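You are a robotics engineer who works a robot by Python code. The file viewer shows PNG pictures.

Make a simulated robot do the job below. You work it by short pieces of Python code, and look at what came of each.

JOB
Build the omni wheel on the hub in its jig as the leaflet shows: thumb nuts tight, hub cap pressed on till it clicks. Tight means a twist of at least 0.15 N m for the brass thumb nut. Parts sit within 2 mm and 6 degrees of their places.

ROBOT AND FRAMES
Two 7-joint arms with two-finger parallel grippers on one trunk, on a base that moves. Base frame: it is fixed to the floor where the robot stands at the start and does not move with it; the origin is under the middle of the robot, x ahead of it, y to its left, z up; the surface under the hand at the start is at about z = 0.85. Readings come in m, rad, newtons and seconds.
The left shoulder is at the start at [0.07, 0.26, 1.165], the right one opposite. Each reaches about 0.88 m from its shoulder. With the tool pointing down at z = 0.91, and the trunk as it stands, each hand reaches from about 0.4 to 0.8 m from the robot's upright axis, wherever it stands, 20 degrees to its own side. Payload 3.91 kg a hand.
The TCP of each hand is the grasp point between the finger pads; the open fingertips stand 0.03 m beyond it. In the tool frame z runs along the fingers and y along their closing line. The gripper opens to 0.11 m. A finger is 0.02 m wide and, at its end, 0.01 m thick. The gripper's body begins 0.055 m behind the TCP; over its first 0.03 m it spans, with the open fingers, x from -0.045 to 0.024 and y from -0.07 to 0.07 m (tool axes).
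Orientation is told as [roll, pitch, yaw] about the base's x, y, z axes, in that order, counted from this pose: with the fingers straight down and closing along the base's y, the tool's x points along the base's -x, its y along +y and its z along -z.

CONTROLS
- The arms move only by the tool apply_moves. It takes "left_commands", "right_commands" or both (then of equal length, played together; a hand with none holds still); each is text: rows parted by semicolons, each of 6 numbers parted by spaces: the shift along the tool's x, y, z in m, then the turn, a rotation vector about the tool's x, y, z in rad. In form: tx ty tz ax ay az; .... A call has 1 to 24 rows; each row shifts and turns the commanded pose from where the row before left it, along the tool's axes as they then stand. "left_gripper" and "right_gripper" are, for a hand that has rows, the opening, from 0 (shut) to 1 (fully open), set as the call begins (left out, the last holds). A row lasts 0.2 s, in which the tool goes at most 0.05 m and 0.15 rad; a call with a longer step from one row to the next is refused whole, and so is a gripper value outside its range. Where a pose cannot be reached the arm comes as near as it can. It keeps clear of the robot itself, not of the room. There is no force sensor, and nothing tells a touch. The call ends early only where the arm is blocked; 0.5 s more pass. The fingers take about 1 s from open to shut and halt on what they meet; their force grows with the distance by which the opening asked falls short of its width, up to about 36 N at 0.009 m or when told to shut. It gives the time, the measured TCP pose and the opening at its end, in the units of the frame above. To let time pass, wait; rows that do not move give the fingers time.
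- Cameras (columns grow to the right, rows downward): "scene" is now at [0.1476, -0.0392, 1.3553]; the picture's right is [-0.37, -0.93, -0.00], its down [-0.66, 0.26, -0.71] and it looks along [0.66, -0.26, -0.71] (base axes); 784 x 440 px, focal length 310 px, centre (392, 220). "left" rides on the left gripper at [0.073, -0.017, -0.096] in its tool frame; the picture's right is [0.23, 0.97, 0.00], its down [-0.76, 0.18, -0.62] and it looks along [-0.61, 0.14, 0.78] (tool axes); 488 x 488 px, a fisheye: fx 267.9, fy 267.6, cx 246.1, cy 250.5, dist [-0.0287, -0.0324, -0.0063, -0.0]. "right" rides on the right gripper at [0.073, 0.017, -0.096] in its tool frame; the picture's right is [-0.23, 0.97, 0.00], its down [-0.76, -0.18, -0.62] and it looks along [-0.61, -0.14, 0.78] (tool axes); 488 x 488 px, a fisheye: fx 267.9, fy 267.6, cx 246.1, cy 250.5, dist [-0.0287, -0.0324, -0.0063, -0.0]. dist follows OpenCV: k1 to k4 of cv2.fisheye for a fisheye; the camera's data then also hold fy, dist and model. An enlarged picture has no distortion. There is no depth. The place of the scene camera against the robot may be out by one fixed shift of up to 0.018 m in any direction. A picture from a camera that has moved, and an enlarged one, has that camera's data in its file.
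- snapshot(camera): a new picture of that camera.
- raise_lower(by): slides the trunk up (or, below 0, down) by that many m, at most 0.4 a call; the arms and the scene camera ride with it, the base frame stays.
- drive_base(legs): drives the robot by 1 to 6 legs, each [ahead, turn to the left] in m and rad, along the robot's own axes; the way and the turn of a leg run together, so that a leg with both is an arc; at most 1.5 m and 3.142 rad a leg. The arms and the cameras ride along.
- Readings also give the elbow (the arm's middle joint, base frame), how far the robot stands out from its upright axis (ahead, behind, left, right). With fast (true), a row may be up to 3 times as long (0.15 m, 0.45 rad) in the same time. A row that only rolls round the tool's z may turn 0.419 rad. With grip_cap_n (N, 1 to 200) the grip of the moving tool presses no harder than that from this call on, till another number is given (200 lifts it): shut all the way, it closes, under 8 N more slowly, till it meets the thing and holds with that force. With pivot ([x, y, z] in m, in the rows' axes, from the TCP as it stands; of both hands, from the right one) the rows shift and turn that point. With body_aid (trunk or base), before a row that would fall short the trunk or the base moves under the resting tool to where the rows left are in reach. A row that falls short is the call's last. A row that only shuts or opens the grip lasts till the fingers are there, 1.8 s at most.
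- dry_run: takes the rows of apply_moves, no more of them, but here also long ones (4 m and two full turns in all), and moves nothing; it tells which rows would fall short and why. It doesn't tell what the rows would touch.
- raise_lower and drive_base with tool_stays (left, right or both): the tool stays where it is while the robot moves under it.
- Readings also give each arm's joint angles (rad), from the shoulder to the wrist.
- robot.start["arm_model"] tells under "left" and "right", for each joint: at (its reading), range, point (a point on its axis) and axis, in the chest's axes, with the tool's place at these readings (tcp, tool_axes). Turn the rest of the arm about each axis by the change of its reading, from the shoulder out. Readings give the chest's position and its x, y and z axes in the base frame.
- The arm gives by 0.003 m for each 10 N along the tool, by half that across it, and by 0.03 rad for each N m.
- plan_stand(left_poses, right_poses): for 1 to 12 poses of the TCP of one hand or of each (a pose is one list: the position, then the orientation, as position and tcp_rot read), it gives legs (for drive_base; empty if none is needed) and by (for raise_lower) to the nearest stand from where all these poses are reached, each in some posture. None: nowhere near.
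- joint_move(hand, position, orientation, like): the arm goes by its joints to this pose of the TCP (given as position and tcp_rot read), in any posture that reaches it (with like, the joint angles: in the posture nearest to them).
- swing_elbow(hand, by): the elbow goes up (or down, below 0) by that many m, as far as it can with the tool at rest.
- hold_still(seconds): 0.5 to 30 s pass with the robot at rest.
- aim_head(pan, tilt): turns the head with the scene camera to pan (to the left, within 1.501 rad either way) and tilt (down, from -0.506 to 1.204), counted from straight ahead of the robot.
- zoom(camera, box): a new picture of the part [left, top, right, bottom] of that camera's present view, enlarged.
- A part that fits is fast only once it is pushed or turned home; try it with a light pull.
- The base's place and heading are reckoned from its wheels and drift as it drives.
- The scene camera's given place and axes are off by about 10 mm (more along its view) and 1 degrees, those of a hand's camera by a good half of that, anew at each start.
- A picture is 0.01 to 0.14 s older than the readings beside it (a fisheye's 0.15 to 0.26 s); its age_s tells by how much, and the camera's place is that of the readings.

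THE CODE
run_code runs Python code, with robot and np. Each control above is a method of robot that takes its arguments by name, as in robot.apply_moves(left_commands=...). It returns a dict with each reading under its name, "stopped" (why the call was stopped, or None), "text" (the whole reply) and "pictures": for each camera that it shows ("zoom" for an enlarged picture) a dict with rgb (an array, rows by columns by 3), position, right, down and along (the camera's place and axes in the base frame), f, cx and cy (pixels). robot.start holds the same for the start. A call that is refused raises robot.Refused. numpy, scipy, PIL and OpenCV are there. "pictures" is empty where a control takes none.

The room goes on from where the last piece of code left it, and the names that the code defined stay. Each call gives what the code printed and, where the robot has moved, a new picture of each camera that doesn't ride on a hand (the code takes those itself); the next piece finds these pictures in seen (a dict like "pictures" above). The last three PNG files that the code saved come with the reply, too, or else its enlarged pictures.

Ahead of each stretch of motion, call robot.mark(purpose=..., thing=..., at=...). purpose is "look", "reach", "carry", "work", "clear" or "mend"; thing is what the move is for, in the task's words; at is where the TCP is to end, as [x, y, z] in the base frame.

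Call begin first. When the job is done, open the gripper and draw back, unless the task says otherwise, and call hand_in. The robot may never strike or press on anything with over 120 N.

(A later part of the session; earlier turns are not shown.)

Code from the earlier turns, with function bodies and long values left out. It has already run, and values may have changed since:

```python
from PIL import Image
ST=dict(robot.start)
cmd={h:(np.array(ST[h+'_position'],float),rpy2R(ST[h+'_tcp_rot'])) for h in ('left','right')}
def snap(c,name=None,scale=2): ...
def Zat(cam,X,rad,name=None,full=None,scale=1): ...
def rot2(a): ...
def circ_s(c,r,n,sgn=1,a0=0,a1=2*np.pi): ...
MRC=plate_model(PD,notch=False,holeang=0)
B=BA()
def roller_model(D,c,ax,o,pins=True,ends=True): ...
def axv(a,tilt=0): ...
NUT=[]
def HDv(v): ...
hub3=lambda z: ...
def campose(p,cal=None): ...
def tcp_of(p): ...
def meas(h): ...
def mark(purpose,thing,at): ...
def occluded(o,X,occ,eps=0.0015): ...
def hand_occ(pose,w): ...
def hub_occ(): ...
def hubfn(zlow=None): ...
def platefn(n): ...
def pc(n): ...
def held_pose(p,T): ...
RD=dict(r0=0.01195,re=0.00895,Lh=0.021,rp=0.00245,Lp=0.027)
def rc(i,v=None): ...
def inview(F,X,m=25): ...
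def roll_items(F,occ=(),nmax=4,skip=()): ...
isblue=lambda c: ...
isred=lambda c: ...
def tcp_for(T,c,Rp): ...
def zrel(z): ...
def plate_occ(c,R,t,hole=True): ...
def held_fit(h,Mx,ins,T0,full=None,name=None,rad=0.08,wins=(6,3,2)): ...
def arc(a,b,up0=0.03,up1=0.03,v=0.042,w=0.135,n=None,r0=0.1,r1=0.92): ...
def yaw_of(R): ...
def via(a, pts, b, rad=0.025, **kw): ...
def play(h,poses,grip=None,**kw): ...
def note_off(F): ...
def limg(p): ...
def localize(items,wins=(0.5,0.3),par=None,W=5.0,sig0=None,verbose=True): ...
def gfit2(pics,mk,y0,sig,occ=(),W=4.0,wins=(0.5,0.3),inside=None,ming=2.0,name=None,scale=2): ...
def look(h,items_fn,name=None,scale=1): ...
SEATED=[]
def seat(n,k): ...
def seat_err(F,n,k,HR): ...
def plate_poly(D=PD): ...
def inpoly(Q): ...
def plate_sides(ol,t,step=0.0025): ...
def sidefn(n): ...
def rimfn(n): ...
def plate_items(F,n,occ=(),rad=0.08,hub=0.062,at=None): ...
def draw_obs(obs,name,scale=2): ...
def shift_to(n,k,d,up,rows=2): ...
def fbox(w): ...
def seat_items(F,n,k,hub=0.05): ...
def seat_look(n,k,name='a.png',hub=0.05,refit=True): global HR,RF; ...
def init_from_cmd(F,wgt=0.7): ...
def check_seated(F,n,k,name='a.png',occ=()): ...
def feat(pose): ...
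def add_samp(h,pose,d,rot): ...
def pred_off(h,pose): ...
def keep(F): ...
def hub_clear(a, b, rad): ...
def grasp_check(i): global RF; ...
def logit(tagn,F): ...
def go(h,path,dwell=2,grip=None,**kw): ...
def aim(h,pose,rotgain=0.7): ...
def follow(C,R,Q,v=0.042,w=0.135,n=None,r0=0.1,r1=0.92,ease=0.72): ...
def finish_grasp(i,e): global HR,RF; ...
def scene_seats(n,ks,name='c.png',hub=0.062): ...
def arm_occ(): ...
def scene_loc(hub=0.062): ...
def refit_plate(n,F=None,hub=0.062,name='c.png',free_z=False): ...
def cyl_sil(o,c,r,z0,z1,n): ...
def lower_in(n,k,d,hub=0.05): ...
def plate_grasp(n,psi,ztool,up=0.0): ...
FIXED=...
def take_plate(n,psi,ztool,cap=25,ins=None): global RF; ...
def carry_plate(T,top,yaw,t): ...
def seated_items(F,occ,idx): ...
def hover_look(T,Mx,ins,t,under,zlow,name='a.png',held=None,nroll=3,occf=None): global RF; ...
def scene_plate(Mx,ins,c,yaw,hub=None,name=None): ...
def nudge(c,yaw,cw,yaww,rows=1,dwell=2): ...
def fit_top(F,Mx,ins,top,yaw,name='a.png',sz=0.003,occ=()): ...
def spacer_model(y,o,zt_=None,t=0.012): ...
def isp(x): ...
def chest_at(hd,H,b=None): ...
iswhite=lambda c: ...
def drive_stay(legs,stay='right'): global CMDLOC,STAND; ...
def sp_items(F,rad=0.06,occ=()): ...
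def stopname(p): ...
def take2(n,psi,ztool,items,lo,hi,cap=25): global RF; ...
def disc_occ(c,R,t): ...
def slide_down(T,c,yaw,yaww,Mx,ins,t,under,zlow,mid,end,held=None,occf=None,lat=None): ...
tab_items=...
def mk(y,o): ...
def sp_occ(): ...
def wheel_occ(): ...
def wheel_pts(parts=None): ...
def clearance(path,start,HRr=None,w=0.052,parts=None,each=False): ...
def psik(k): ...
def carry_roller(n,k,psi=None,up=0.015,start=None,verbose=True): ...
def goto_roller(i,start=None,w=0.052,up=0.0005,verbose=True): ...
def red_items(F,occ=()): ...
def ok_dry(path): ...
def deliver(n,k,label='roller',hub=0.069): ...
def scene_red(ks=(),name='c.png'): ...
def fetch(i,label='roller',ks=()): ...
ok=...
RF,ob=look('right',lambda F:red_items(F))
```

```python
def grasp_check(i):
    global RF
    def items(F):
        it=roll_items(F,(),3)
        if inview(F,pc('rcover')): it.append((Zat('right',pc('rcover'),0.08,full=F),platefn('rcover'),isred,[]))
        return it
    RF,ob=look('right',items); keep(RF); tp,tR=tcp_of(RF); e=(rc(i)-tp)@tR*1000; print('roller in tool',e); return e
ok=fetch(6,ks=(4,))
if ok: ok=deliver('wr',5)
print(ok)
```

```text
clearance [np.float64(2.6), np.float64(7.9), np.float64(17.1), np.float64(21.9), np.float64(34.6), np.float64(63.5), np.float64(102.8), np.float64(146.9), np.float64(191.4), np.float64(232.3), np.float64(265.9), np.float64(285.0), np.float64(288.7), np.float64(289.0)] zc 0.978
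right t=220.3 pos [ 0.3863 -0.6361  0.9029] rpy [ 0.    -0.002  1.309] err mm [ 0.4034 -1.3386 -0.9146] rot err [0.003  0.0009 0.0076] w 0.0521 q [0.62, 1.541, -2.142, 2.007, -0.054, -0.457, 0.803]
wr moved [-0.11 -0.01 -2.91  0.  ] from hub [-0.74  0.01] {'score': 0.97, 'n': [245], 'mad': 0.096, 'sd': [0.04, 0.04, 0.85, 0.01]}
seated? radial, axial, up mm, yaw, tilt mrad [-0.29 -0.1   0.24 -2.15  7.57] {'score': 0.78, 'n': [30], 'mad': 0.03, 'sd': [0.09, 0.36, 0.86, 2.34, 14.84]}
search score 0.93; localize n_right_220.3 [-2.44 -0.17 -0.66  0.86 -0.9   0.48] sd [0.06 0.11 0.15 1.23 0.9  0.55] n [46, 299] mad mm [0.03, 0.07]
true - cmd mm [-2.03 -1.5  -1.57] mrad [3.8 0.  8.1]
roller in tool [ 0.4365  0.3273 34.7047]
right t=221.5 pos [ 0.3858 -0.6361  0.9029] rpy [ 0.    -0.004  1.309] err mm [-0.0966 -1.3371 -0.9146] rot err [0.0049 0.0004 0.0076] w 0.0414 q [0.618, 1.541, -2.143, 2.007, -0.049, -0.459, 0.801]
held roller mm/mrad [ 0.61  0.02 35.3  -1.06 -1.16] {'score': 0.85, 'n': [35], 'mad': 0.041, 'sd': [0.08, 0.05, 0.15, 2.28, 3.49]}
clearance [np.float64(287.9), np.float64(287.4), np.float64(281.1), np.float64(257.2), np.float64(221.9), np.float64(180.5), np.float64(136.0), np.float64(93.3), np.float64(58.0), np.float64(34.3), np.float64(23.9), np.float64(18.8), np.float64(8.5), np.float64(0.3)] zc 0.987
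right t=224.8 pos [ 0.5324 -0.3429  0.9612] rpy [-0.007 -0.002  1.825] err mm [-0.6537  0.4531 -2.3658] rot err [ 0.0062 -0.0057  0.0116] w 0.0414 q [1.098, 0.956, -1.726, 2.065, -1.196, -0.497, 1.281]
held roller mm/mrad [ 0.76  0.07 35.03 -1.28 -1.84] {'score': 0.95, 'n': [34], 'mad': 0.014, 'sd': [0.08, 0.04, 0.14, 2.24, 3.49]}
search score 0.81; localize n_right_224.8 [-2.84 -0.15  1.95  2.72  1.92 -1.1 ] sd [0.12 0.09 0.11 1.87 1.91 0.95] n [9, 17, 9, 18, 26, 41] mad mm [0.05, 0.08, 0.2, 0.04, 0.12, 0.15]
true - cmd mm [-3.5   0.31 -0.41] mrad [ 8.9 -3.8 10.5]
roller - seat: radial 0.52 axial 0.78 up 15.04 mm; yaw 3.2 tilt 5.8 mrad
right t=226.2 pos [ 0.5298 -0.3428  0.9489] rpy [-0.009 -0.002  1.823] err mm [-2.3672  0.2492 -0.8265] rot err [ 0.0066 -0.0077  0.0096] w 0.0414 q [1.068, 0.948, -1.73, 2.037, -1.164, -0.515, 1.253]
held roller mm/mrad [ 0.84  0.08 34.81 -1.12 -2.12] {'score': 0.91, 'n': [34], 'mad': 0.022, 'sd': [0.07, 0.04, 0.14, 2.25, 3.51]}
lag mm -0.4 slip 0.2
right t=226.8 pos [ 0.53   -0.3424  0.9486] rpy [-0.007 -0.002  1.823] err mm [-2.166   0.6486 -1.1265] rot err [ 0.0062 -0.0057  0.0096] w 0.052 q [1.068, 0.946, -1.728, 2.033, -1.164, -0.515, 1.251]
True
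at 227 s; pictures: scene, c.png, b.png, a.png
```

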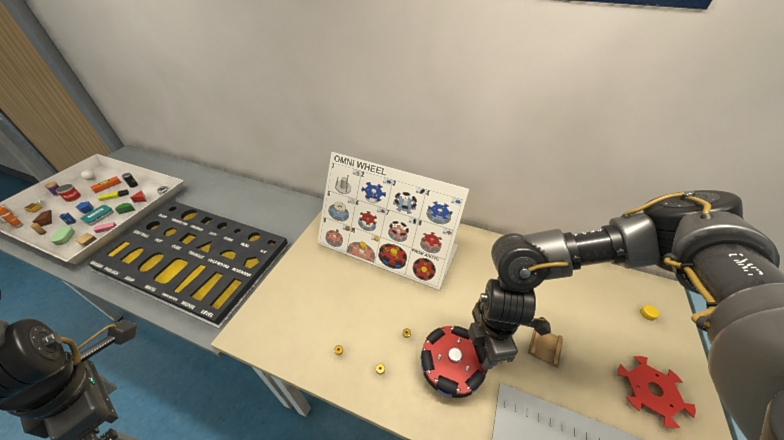

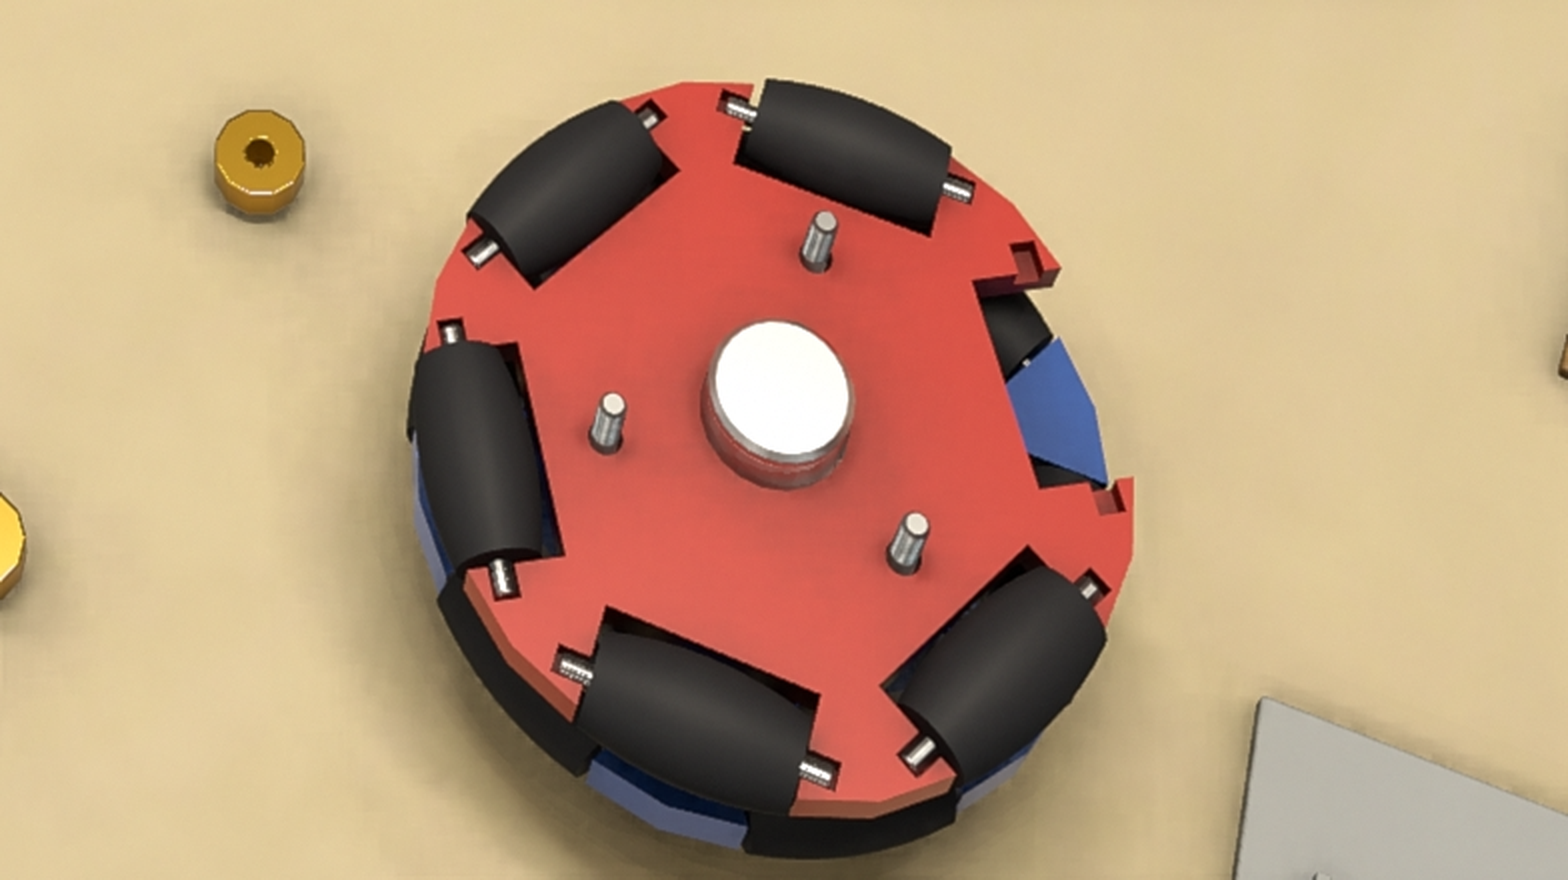

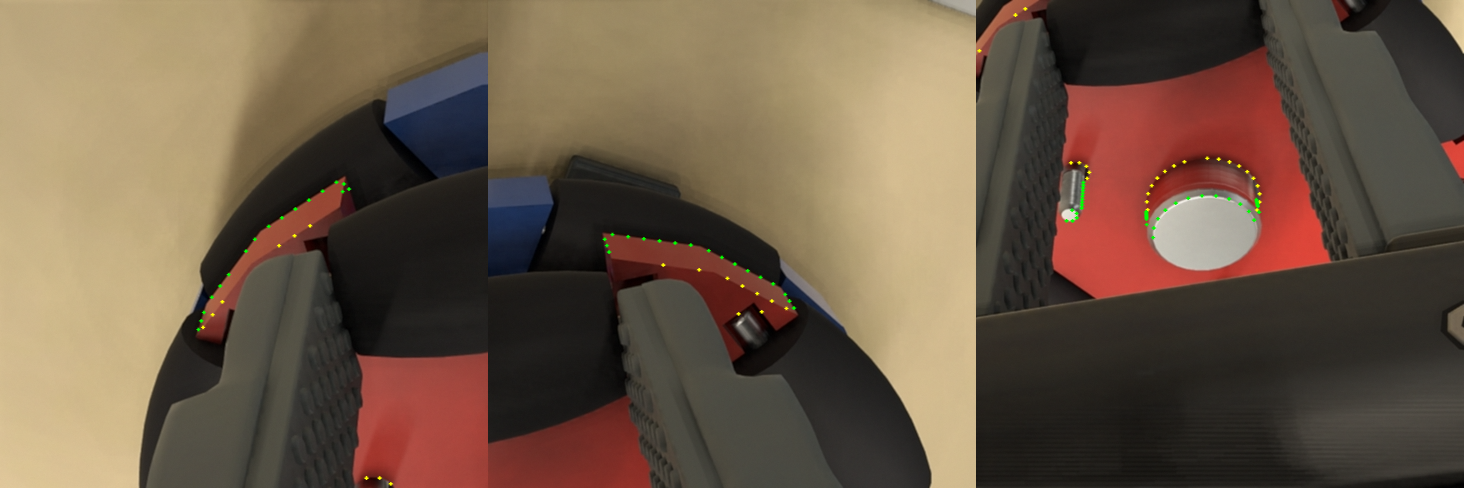

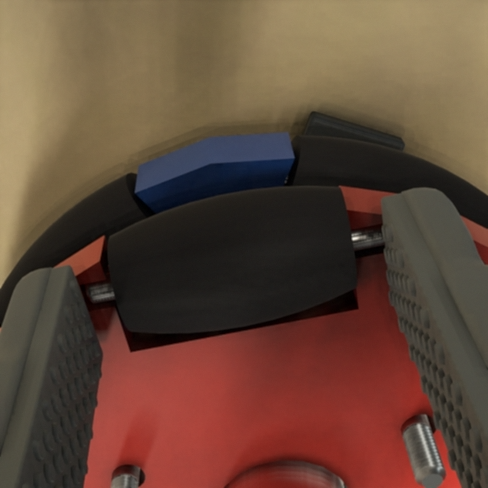

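```python
PSI=B.v['rcover'][2]+np.radians(30); ZT=0.0262
c,C=cmd['right']; lift=[(c+[0,0,0.012],C),(c+[0,0,0.028],C)]
g=aim('right',plate_grasp('rcover',PSI,ZT,0.02))
path=arc(lift[-1],g,0.02,0.05)
print(len(path),clearance(path,lift[-1],None,0.11),np.degrees(PSI))
if ok_dry(lift+path+[(g[0]-[0,0,0.02],g[1])]):
    mark('clear','roller',lift[-1][0]); play('right',lift)
    mark('reach','red cover',plate_grasp('rcover',PSI,ZT)[0]); go('right',path,2,grip=1.0)
    RF,ob=look('right',tab_items('rcover'),'a.png',2); keep(RF)
    tp,tR=tcp_of(RF); print('plate in tool',(pc('rcover')-tp)@tR*1000, 'yaw',np.degrees(yaw_of(tR)-PSI))
    SF=snap('scene'); ao=arm_occ(); po=plate_occ(pc('wr'),rot2(B.v['wr'][2]),0.01); pw=Zat('scene',pc('wr'),0.085,full=SF)
    localize([(Zat('scene',hub3(zrel(0.076)),0.045,full=SF),hubfn(0.069),None,hub_occ()),(pw,rimfn('wbc'),isblue,po+wheel_occ())]); refit_plate('wr',SF,name='c.png')
    AX=[check_seated(SF,'wr',k,None) for k in range(6)]
```

```text
15 (np.float64(27.6), 0, 15) 120.13046020962682
right t=227.8 pos [ 0.5314 -0.3424  0.9757] rpy [-0.007  0.     1.823] err mm [-0.766   0.6444 -2.0265] rot err [ 0.0042 -0.0062  0.0096] w 0.052 q [1.148, 0.962, -1.749, 2.108, -1.222, -0.478, 1.332]
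right t=231.3 pos [ 0.5162 -0.7336  0.9127] rpy [-0.002 -0.001  2.103] err mm [ 0.3674 -1.0279 -3.6408] rot err [ 0.0038 -0.      0.0084] w 0.1097 q [0.707, 1.59, -1.936, 1.571, -0.34, 0.012, -0.044]
search score 0.89; localize n_right_231.3 [-3.69  0.45  1.68 -1.43 -0.03  0.4 ] sd [0.09 0.08 0.08 1.47 1.53 0.67] n [287] mad mm [0.06]
true - cmd mm [-3.33 -0.57 -1.96] mrad [ 2.4 -0.1  8.8]
plate in tool [-0.2173 -0.8903 46.329 ] yaw 0.21562265183753576
search score 0.82; localize n_scene_231.3 [-0.61 -5.27 -0.63 -2.76  0.31  5.84] sd [1.   1.07 0.62 1.5  1.44 0.68] n [122, 4] mad mm [0.06, 0.19]
wr moved [ 0.03 -0.07  4.15  0.  ] from hub [-0.71 -0.06] {'score': 0.98, 'n': [244], 'mad': 0.08, 'sd': [0.04, 0.04, 0.88, 0.01]}
seated? radial, axial, up mm, yaw, tilt mrad [-0.03 -0.77  0.67 -2.78 -4.09] {'score': 0.95, 'n': [25], 'mad': 0.037, 'sd': [0.51, 0.06, 0.93, 4.57, 7.7]}
seated? radial, axial, up mm, yaw, tilt mrad [-0.26  0.12 -0.58 -1.54  7.37] {'score': 0.88, 'n': [23], 'mad': 0.029, 'sd': [0.26, 0.38, 0.91, 4.19, 14.02]}
seated? radial, axial, up mm, yaw, tilt mrad [-0.37 -0.53 -0.79 -1.25 -2.4 ] {'score': 0.74, 'n': [32], 'mad': 0.057, 'sd': [0.15, 0.34, 0.88, 3.19, 14.5]}
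seated? radial, axial, up mm, yaw, tilt mrad [  0.87   0.33   2.25   7.47 -25.28] {'score': 0.9, 'n': [44], 'mad': 0.047, 'sd': [0.26, 0.05, 0.73, 3.3, 8.56]}
seated? radial, axial, up mm, yaw, tilt mrad [-0.39  0.1  -0.28 -1.39 -4.39] {'score': 0.78, 'n': [33], 'mad': 0.036, 'sd': [0.09, 0.36, 0.86, 2.24, 14.58]}
seated? radial, axial, up mm, yaw, tilt mrad [ 0.41 -0.74 -0.4   3.28  1.1 ] {'score': 0.93, 'n': [25], 'mad': 0.027, 'sd': [0.32, 0.36, 0.9, 4.94, 13.77]}
at 231 s; pictures: scene, a.png, c.png
```

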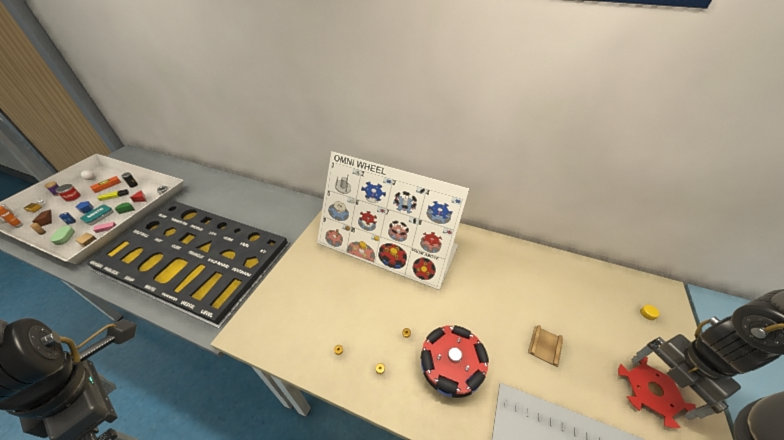

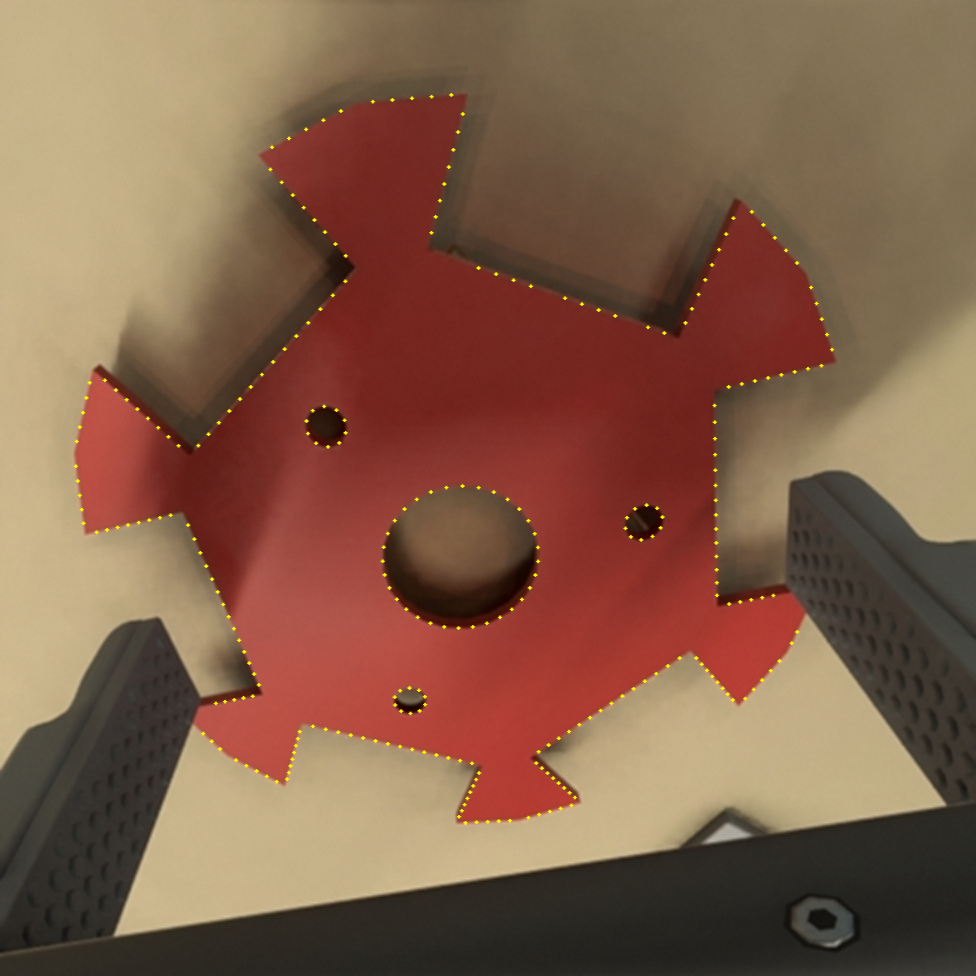

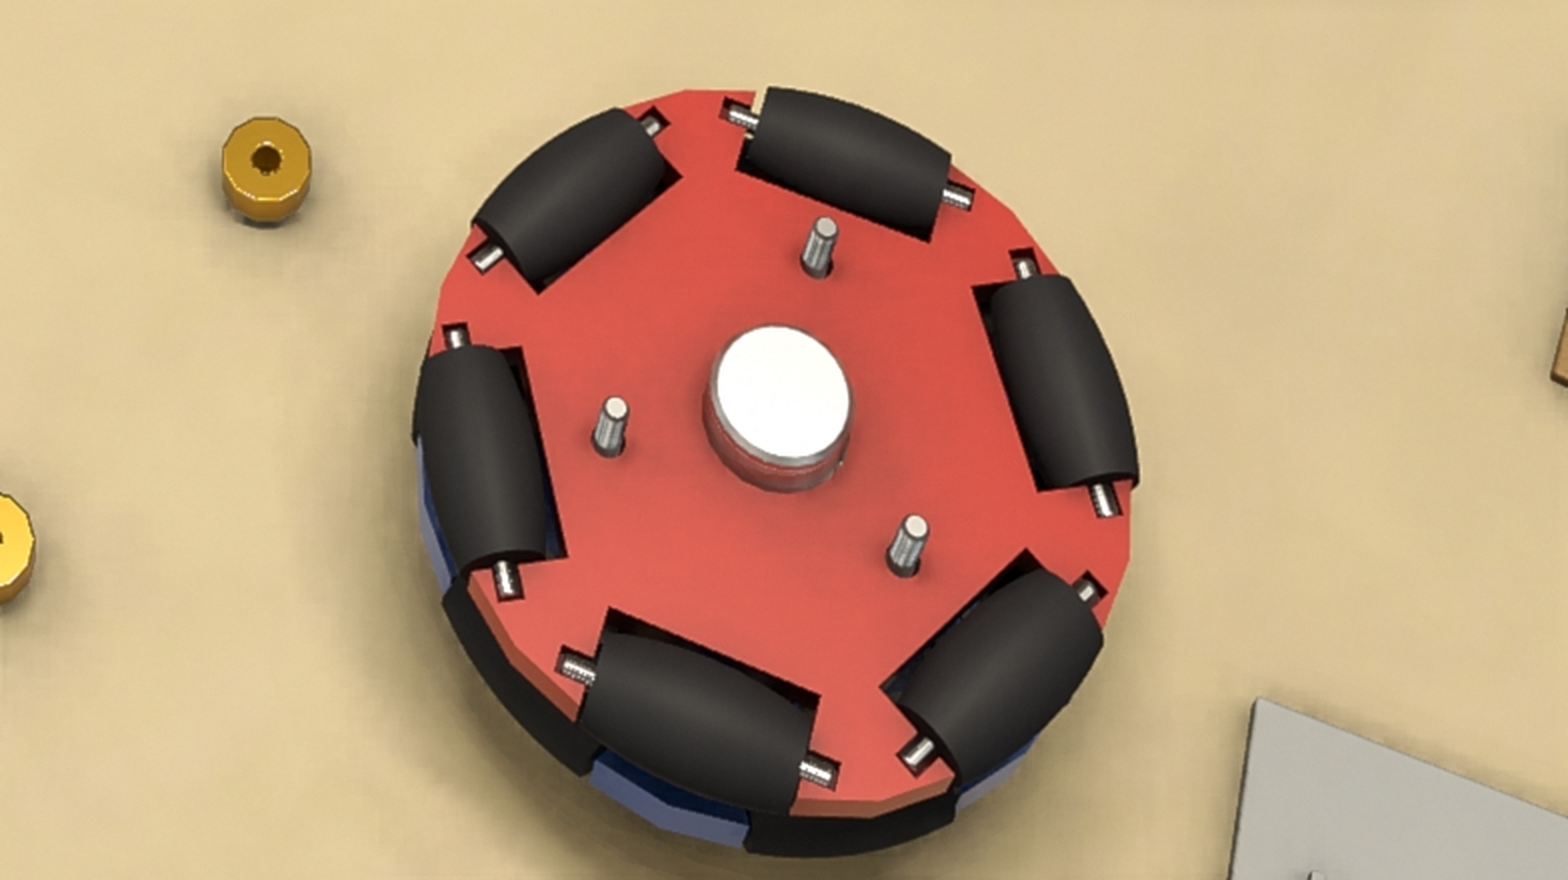

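```python
print('wr-hub',(B.v['wr']-B.v['hub'])*1000)
T0=take2('rcover',PSI,0.0255,tab_items('rcover'),0.022,0.0268)
if T0 is not None:
    RF=snap('right'); init_from_cmd(RF); TC,y,p=held_fit('right',MRC,isred,T0,full=RF,name='a.png')
```

```text
wr-hub [-0.7099 -0.0596 -5.3295]
right t=232.4 pos [ 0.5177 -0.7322  0.8933] rpy [-0.002  0.001  2.103] err mm [ 1.1555 -0.2903 -2.213 ] rot err [ 0.0021 -0.001   0.0084] w 0.1097 q [0.675, 1.534, -1.955, 1.52, -0.291, 0.019, -0.023]
search score 0.93; localize n_right_232.4 [-2.38  0.04  0.64 -0.08 -0.34 -0.72] sd [0.06 0.05 0.07 1.39 1.4  0.66] n [251] mad mm [0.06]
true - cmd mm [-1.22 -0.24 -1.58] mrad [ 2.  -1.4  7.6]
in tool [-0.8105  2.0408 25.8773]
right t=234.0 pos [ 0.5181 -0.7325  0.8932] rpy [-0.002 -0.001  2.103] err mm [ 1.5546 -0.5915 -2.313 ] rot err [ 0.0038 -0.      0.0084] w 0.0985 q [0.675, 1.534, -1.953, 1.517, -0.291, 0.021, -0.023]
held: in tool mm [-0.13  0.11 25.08] normal [ 0.0011 -0.0015 -1.    ] turn vs before mrad [0.7 0.1 0. ] {'n': 262, 'mad': 0.14473729531961224}
at 234 s; pictures: scene, a.png
```

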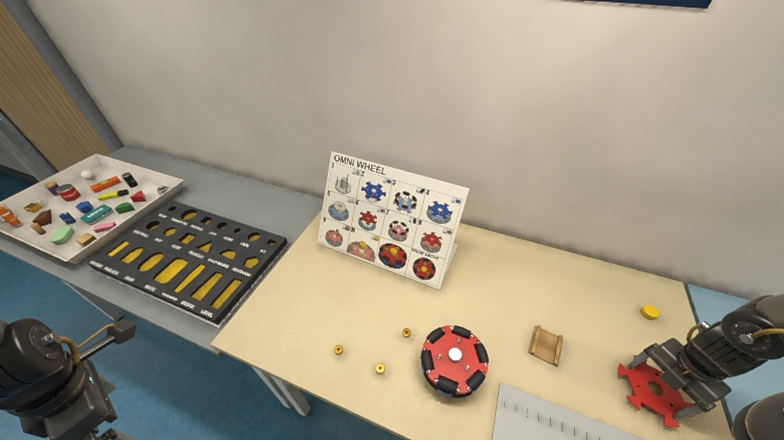

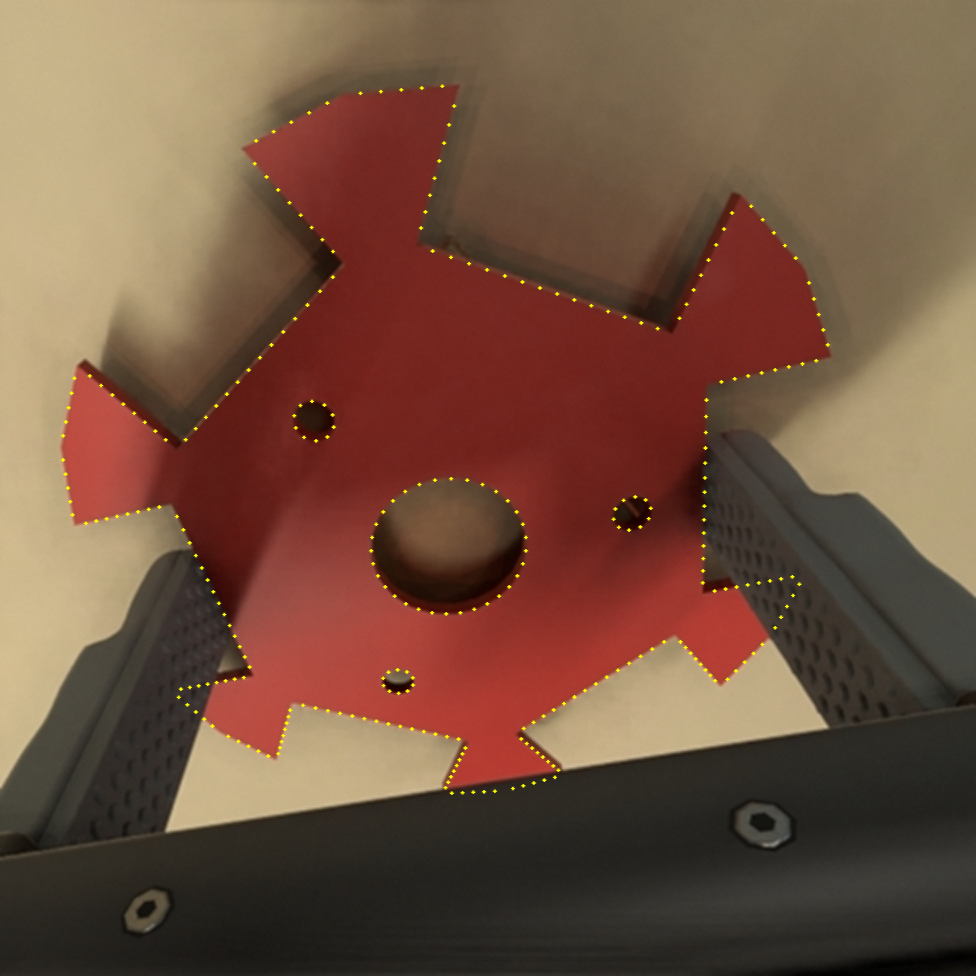

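```python
FIXED.remove('rcover')
YC=B.v['wr'][2]-0.003+2*np.pi/3; OC=np.array([-0.0006,-0.0002,0])
want=tcp_for(TC,hub3(zrel(0.0895))+OC,rot2(YC)); g=aim('right',want); c=cmd['right'][0]
path=via(cmd['right'],[np.r_[c[:2],0.955],np.r_[c[:2]+0.62*(g[0][:2]-c[:2]),0.984],np.r_[g[0][:2],0.984]],g,rad=0.035,r0=0.2,r1=0.85)
print(len(path),[np.round(p,3) for p,R in path[-6:]],np.degrees(yaw_of(g[1])))
if ok_dry(path+[(g[0]-[0,0,0.01],g[1])]):
    mark('carry','red cover',tcp_for(TC,hub3(zrel(0.0805)),rot2(YC))[0]); go('right',path,3)
    TC,c,yaw=hover_look(TC,MRC,isred,0.004,'wr',0.069)
```

```text
18 [array([ 0.518, -0.355,  0.984]), array([ 0.519, -0.327,  0.984]), array([ 0.519, -0.305,  0.983]), array([ 0.519, -0.291,  0.98 ]), array([ 0.519, -0.283,  0.973]), array([ 0.519, -0.283,  0.965])] 133.94421980228074
right t=238.3 pos [ 0.515  -0.2846  0.9636] rpy [-0.005  0.003  2.35 ] err mm [-3.7936 -1.4904 -0.9514] rot err [ 0.0044 -0.0039  0.0093] w 0.0985 q [1.173, 0.771, -1.812, 2.054, -1.227, -0.494, 0.956]
held: in tool mm [-0.21  0.14 25.07] normal [ 0.0031 -0.002  -1.    ] turn vs before mrad [-0.5 -2.   0.2] {'n': 252, 'mad': 0.294866990694989}
search score 0.65; localize n_right_238.3 [-2.53 -1.46 -0.33  0.33  1.92  5.32] sd [0.14 0.12 0.12 2.87 2.71 2.13] n [11, 18, 4] mad mm [0.15, 0.16, 0.57]
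true - cmd mm [-6.33 -2.94 -1.29] mrad [ 4.8 -1.9 14.6]
plate - hub mm [-2.01 -3.72 87.91] yaw - hub deg 119.92 normal [-0.0002 -0.0025  1.    ]
at 238 s; pictures: scene, a.png
```

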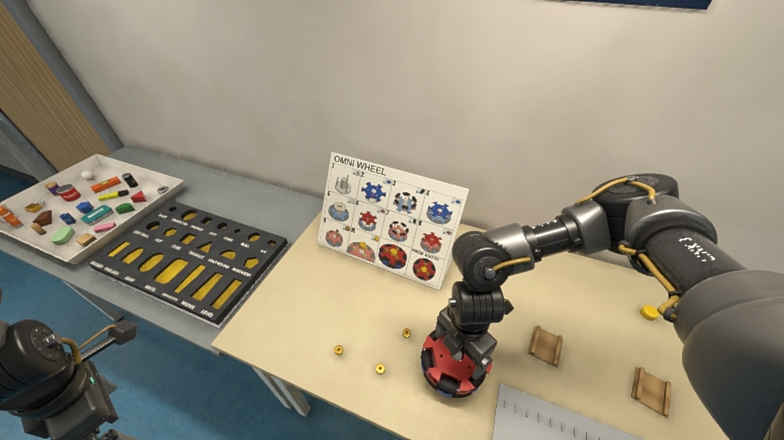

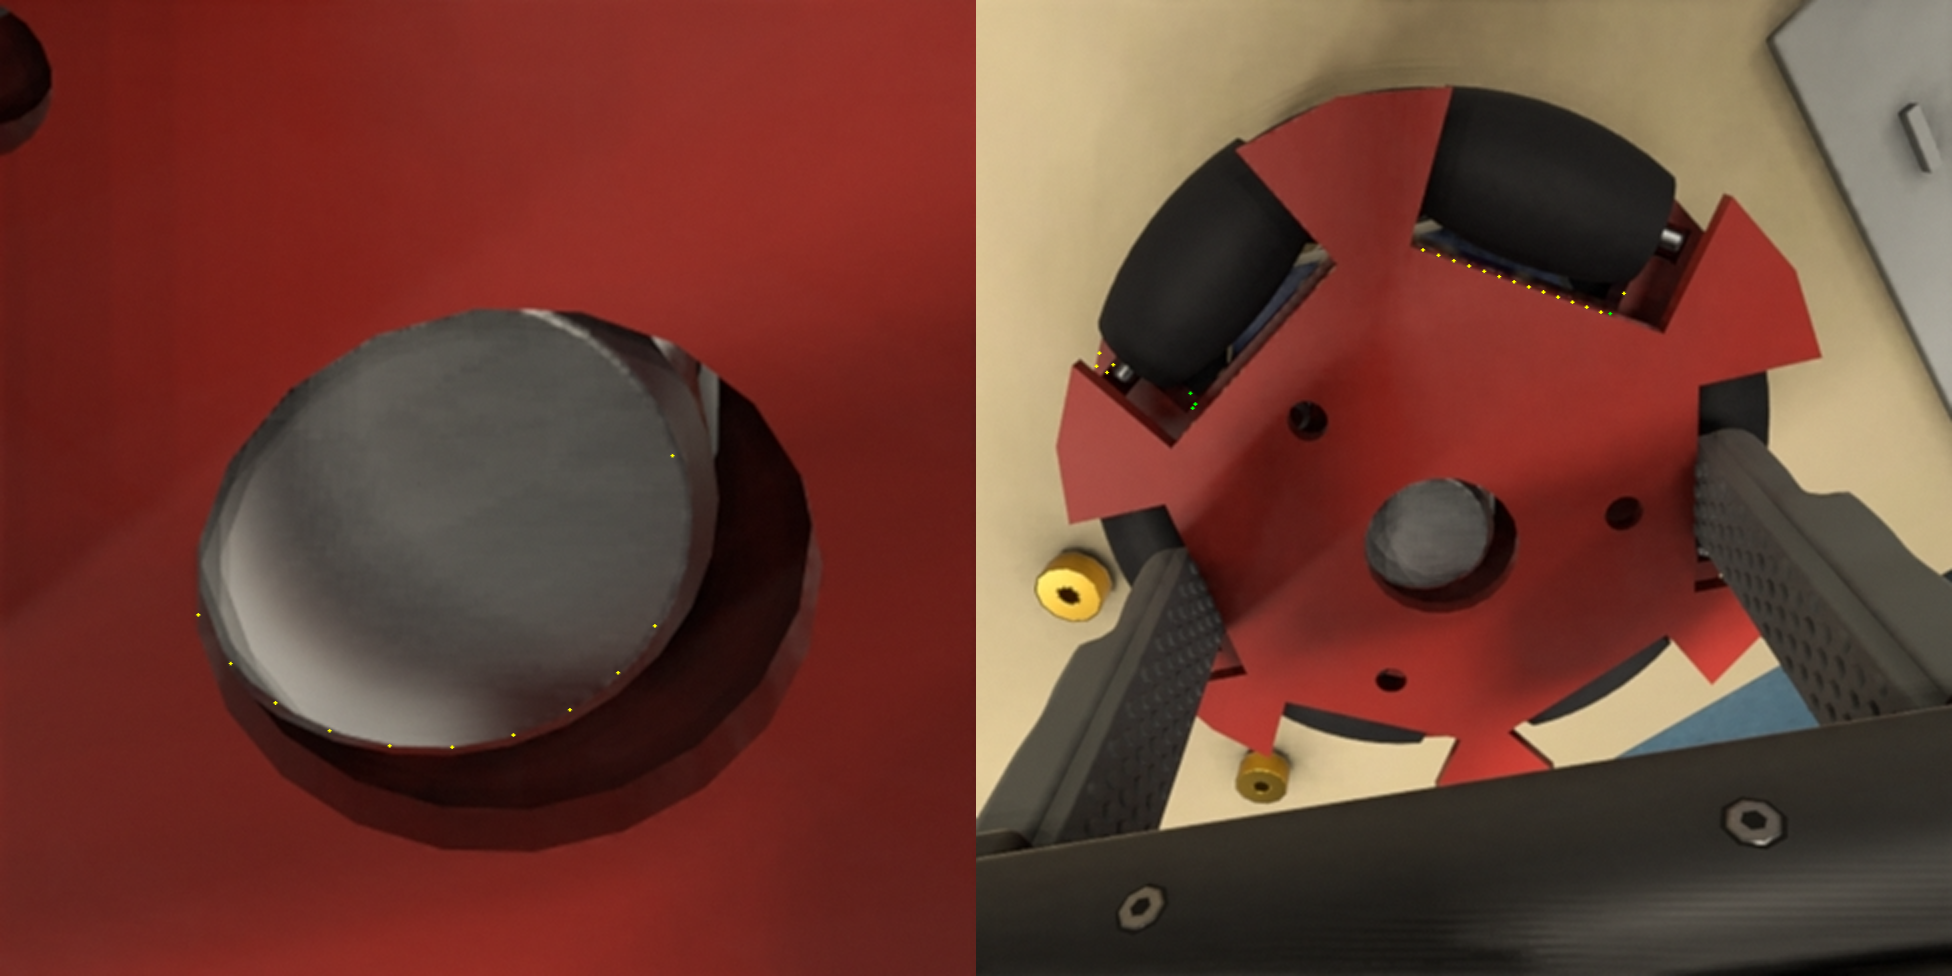

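```python
ims=[]
for j in (2,1):
    X=np.r_[NUT[j][:2],zrel(0.007)]
    ims.append(Zat('right',X,0.018,full=RF)['rgb'])
Image.fromarray(np.hstack(ims)).resize((1952,976),Image.LANCZOS).save('a.png')
SF=snap('scene')
ims=[Zat('scene',np.r_[NUT[j][:2],zrel(0.007)],0.02,full=SF)['rgb'][:,170:614] for j in range(3)]
Image.fromarray(np.hstack(ims)).save('b.png')
Zat('scene',hub3(zrel(0.07)),0.09,'c.png',full=SF,scale=2)
```

```text
at 238 s; pictures: a.png, b.png, c.png
```

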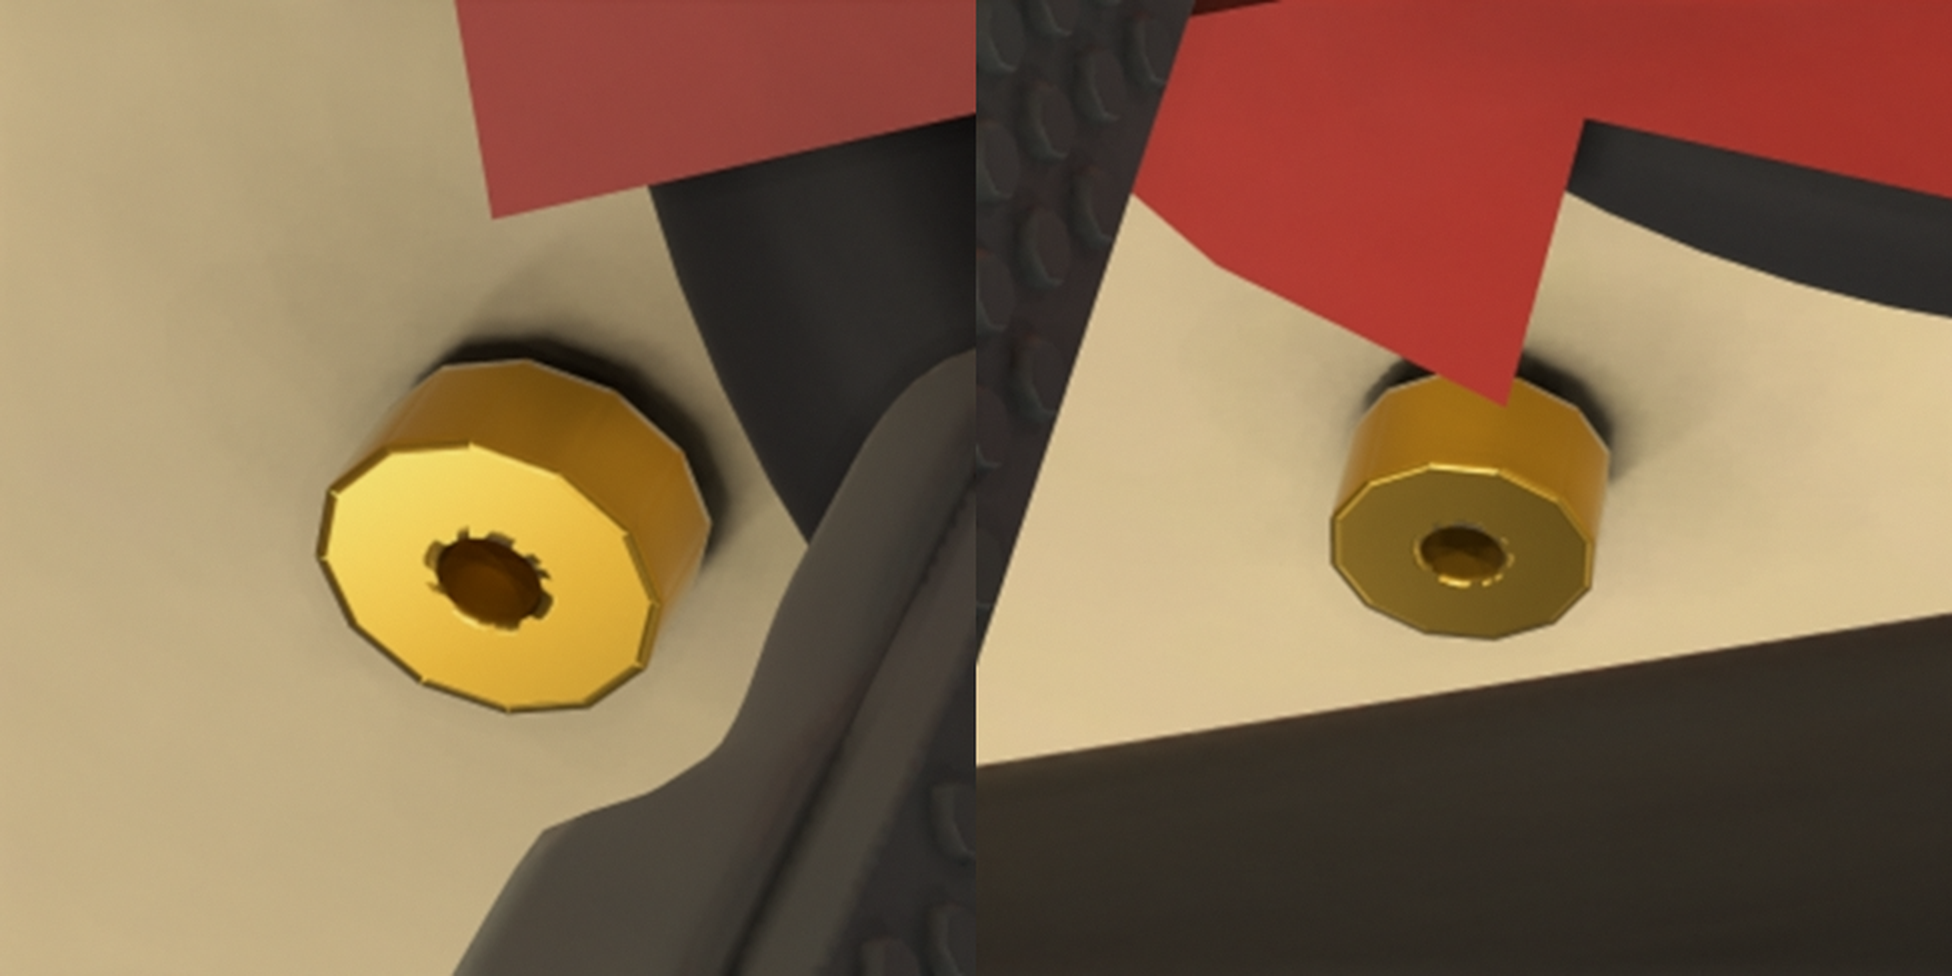

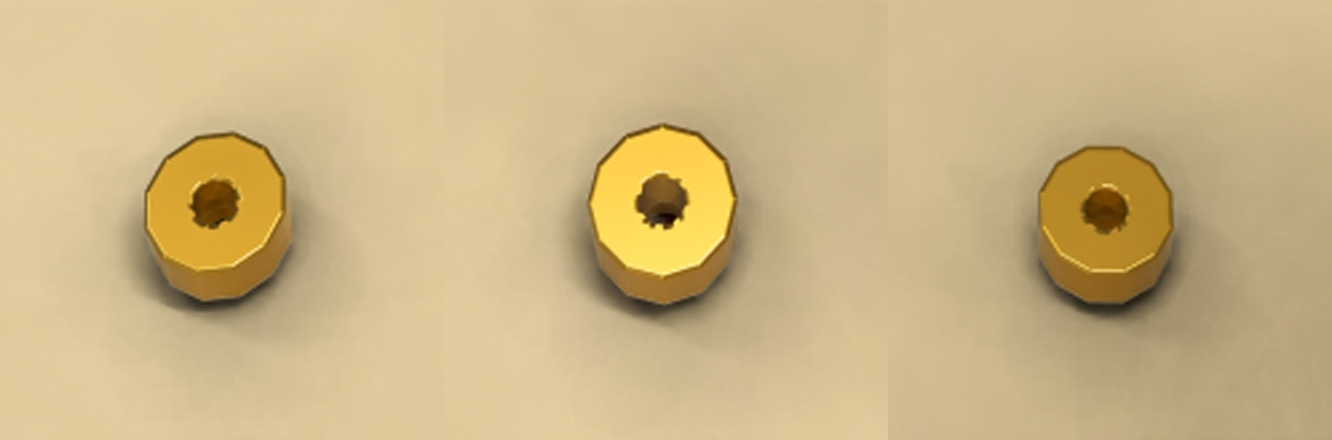

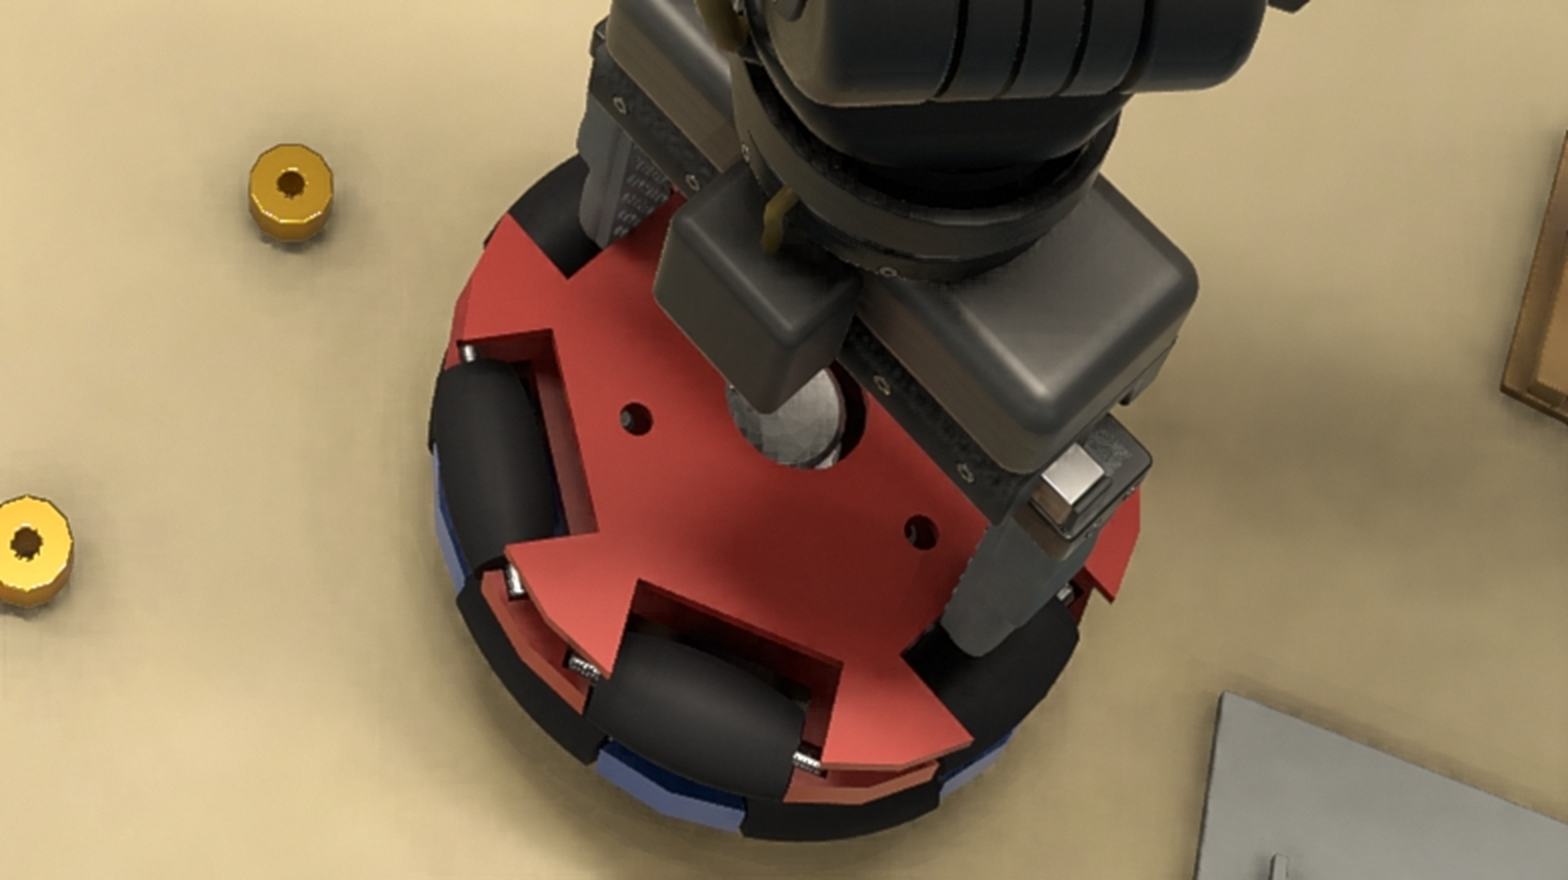

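```python
print(HDv(B.v))
RSEAT={}
for k in range(6):
    c_,a_=seat('wr',k); RSEAT[k]=(c_+rot2(a_)@np.array([0,AX[k][1],0]),axv(a_+np.pi/2))
SEATED[6:]=[RSEAT[k] for k in range(6)]
def boss_fn(o):
    x=B.v['hub']; L=[circ_s([x[0],x[1],zrel(0.078)],0.0134,48)]
    a=np.arctan2(o[1]-x[1],o[0]-x[0]); L.append(circ_s([x[0],x[1],zrel(0.0764)],0.015,32,1,a-2.1,a+2.1))
    return np.vstack([l[0] for l in L]),np.vstack([l[1] for l in L])
def seated_items(F,occ,ks=range(6),nmax=3):
    o=campose(F)[0]; it=[]; po=plate_occ(pc('wr'),rot2(B.v['wr'][2]),0.01)
    for k in sorted(ks,key=lambda k:np.linalg.norm(RSEAT[k][0]-o)):
        c_,ax=RSEAT[k]
        if not inview(F,c_+[0,0,0.012]) or occluded(o,(c_+[0,0,0.012])[None],occ)[0]: continue
        it.append((Zat(F['cam'],c_,0.036,full=F),(lambda o,c_=c_,ax=ax:roller_model(RD,c_,ax,o)),None,list(occ)+po+hub_occ()))
        if len(it)>=nmax: break
    return it
def cover_look(T,name='a.png'):
    global RF
    RF=snap('right'); init_from_cmd(RF); T,y,p=held_fit('right',MRC,isred,T,full=RF)
    po=plate_occ(*held_pose(RF,T),0.004); oc=po+wheel_occ()
    it=[(Zat('right',hub3(zrel(0.079)),0.025,full=RF),boss_fn,None,po),(p,rimfn('wr'),isred,oc),(p,sidefn('wr'),None,oc)]+seated_items(RF,po)
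    ob=localize(it); note_off(RF); c,Rp=held_pose(RF,T); yaw=np.arctan2(Rp[1,0],Rp[0,0])
    print('plate - hub mm',np.round((c-hub3(zrel(0)))*1000,2),'yaw - hub deg %.2f'%np.degrees(yaw-B.v['hub'][2]),'normal',Rp[:,2])
    if name: draw_obs([ob[0]]+ob[3:5],name,1)
    return T,c,yaw
def cover_scene(c,yaw,name='b.png'):
    SF=snap('scene'); ao=arm_occ(); po=plate_occ(c,rot2(yaw),0.004); pw=Zat('scene',pc('wr'),0.085,full=SF); oc=ao+po+wheel_occ()
    ob=localize([(pw,rimfn('wr'),isred,oc),(pw,sidefn('wr'),None,oc),(pw,rimfn('wbc'),isblue,oc+plate_occ(pc('wr'),rot2(B.v['wr'][2]),0.01))]+seated_items(SF,ao+po))
    def mk(y,o):
        R=rot2(y[3]); return MRC[0]@R.T+y[:3],MRC[1]@R.T
    y,q=gfit2([pw],mk,np.r_[c,yaw],[.002,.002,.0003,.01],occ=hand_occ(meas('right'),ST['right_grip_width'])+ao,inside=isred,name=name)
    print('scene: plate - hub mm',np.round((y[:3]-hub3(zrel(0)))*1000,2),'yaw - hub deg %.2f'%np.degrees(y[3]-B.v['hub'][2]),q); return y
TC,c,yaw=cover_look(TC); ys=cover_scene(c,yaw)
```

```text
{'zf': np.float64(0.029388141698031417), 'rf': np.float64(0.04360715980018385), 'zb': np.float64(0.07789089607115582), 'rbt': np.float64(0.0133831404026668), 'rb': np.float64(0.014936121695490067), 'zs': np.float64(0.08178511695599419), 'rs': np.float64(0.0029345620575802864), 'rst': np.float64(0.001967834946803098)}
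held: in tool mm [-0.21  0.14 25.07] normal [ 0.0031 -0.0021 -1.    ] turn vs before mrad [-0.1 -0.1 -0. ] {'n': 252, 'mad': 0.2972365647810587}
search score 0.67; localize n_right_238.3 [-3.14 -0.31 -1.09 -0.89  0.55  7.32] sd [0.06 0.08 0.05 1.77 1.04 0.93] n [29, 2, 5, 32, 30, 11] mad mm [0.16, 0.06, 0.16, 0.11, 0.08, 0.05]
true - cmd mm [-6.94 -1.8  -2.04] mrad [ 3.6 -3.3 16.6]
plate - hub mm [-2.58 -2.61 87.16] yaw - hub deg 120.04 normal [-0.0014 -0.0013  1.    ]
search score 0.77; localize n_scene_238.3 [-1.18 -4.96 -0.31 -3.62 -0.34  7.08] sd [1.15 1.19 0.71 1.59 1.58 0.92] n [33, 46, 3, 32, 26] mad mm [0.1, 0.09, 0.21, 0.07, 0.26]
scene: plate - hub mm [-2.27 -2.63 87.5 ] yaw - hub deg 119.95 {'score': 0.91, 'n': [134], 'mad': 0.074, 'sd': [0.1, 0.05, 0.25, 0.83]}
at 238 s; pictures: a.png, b.png
```

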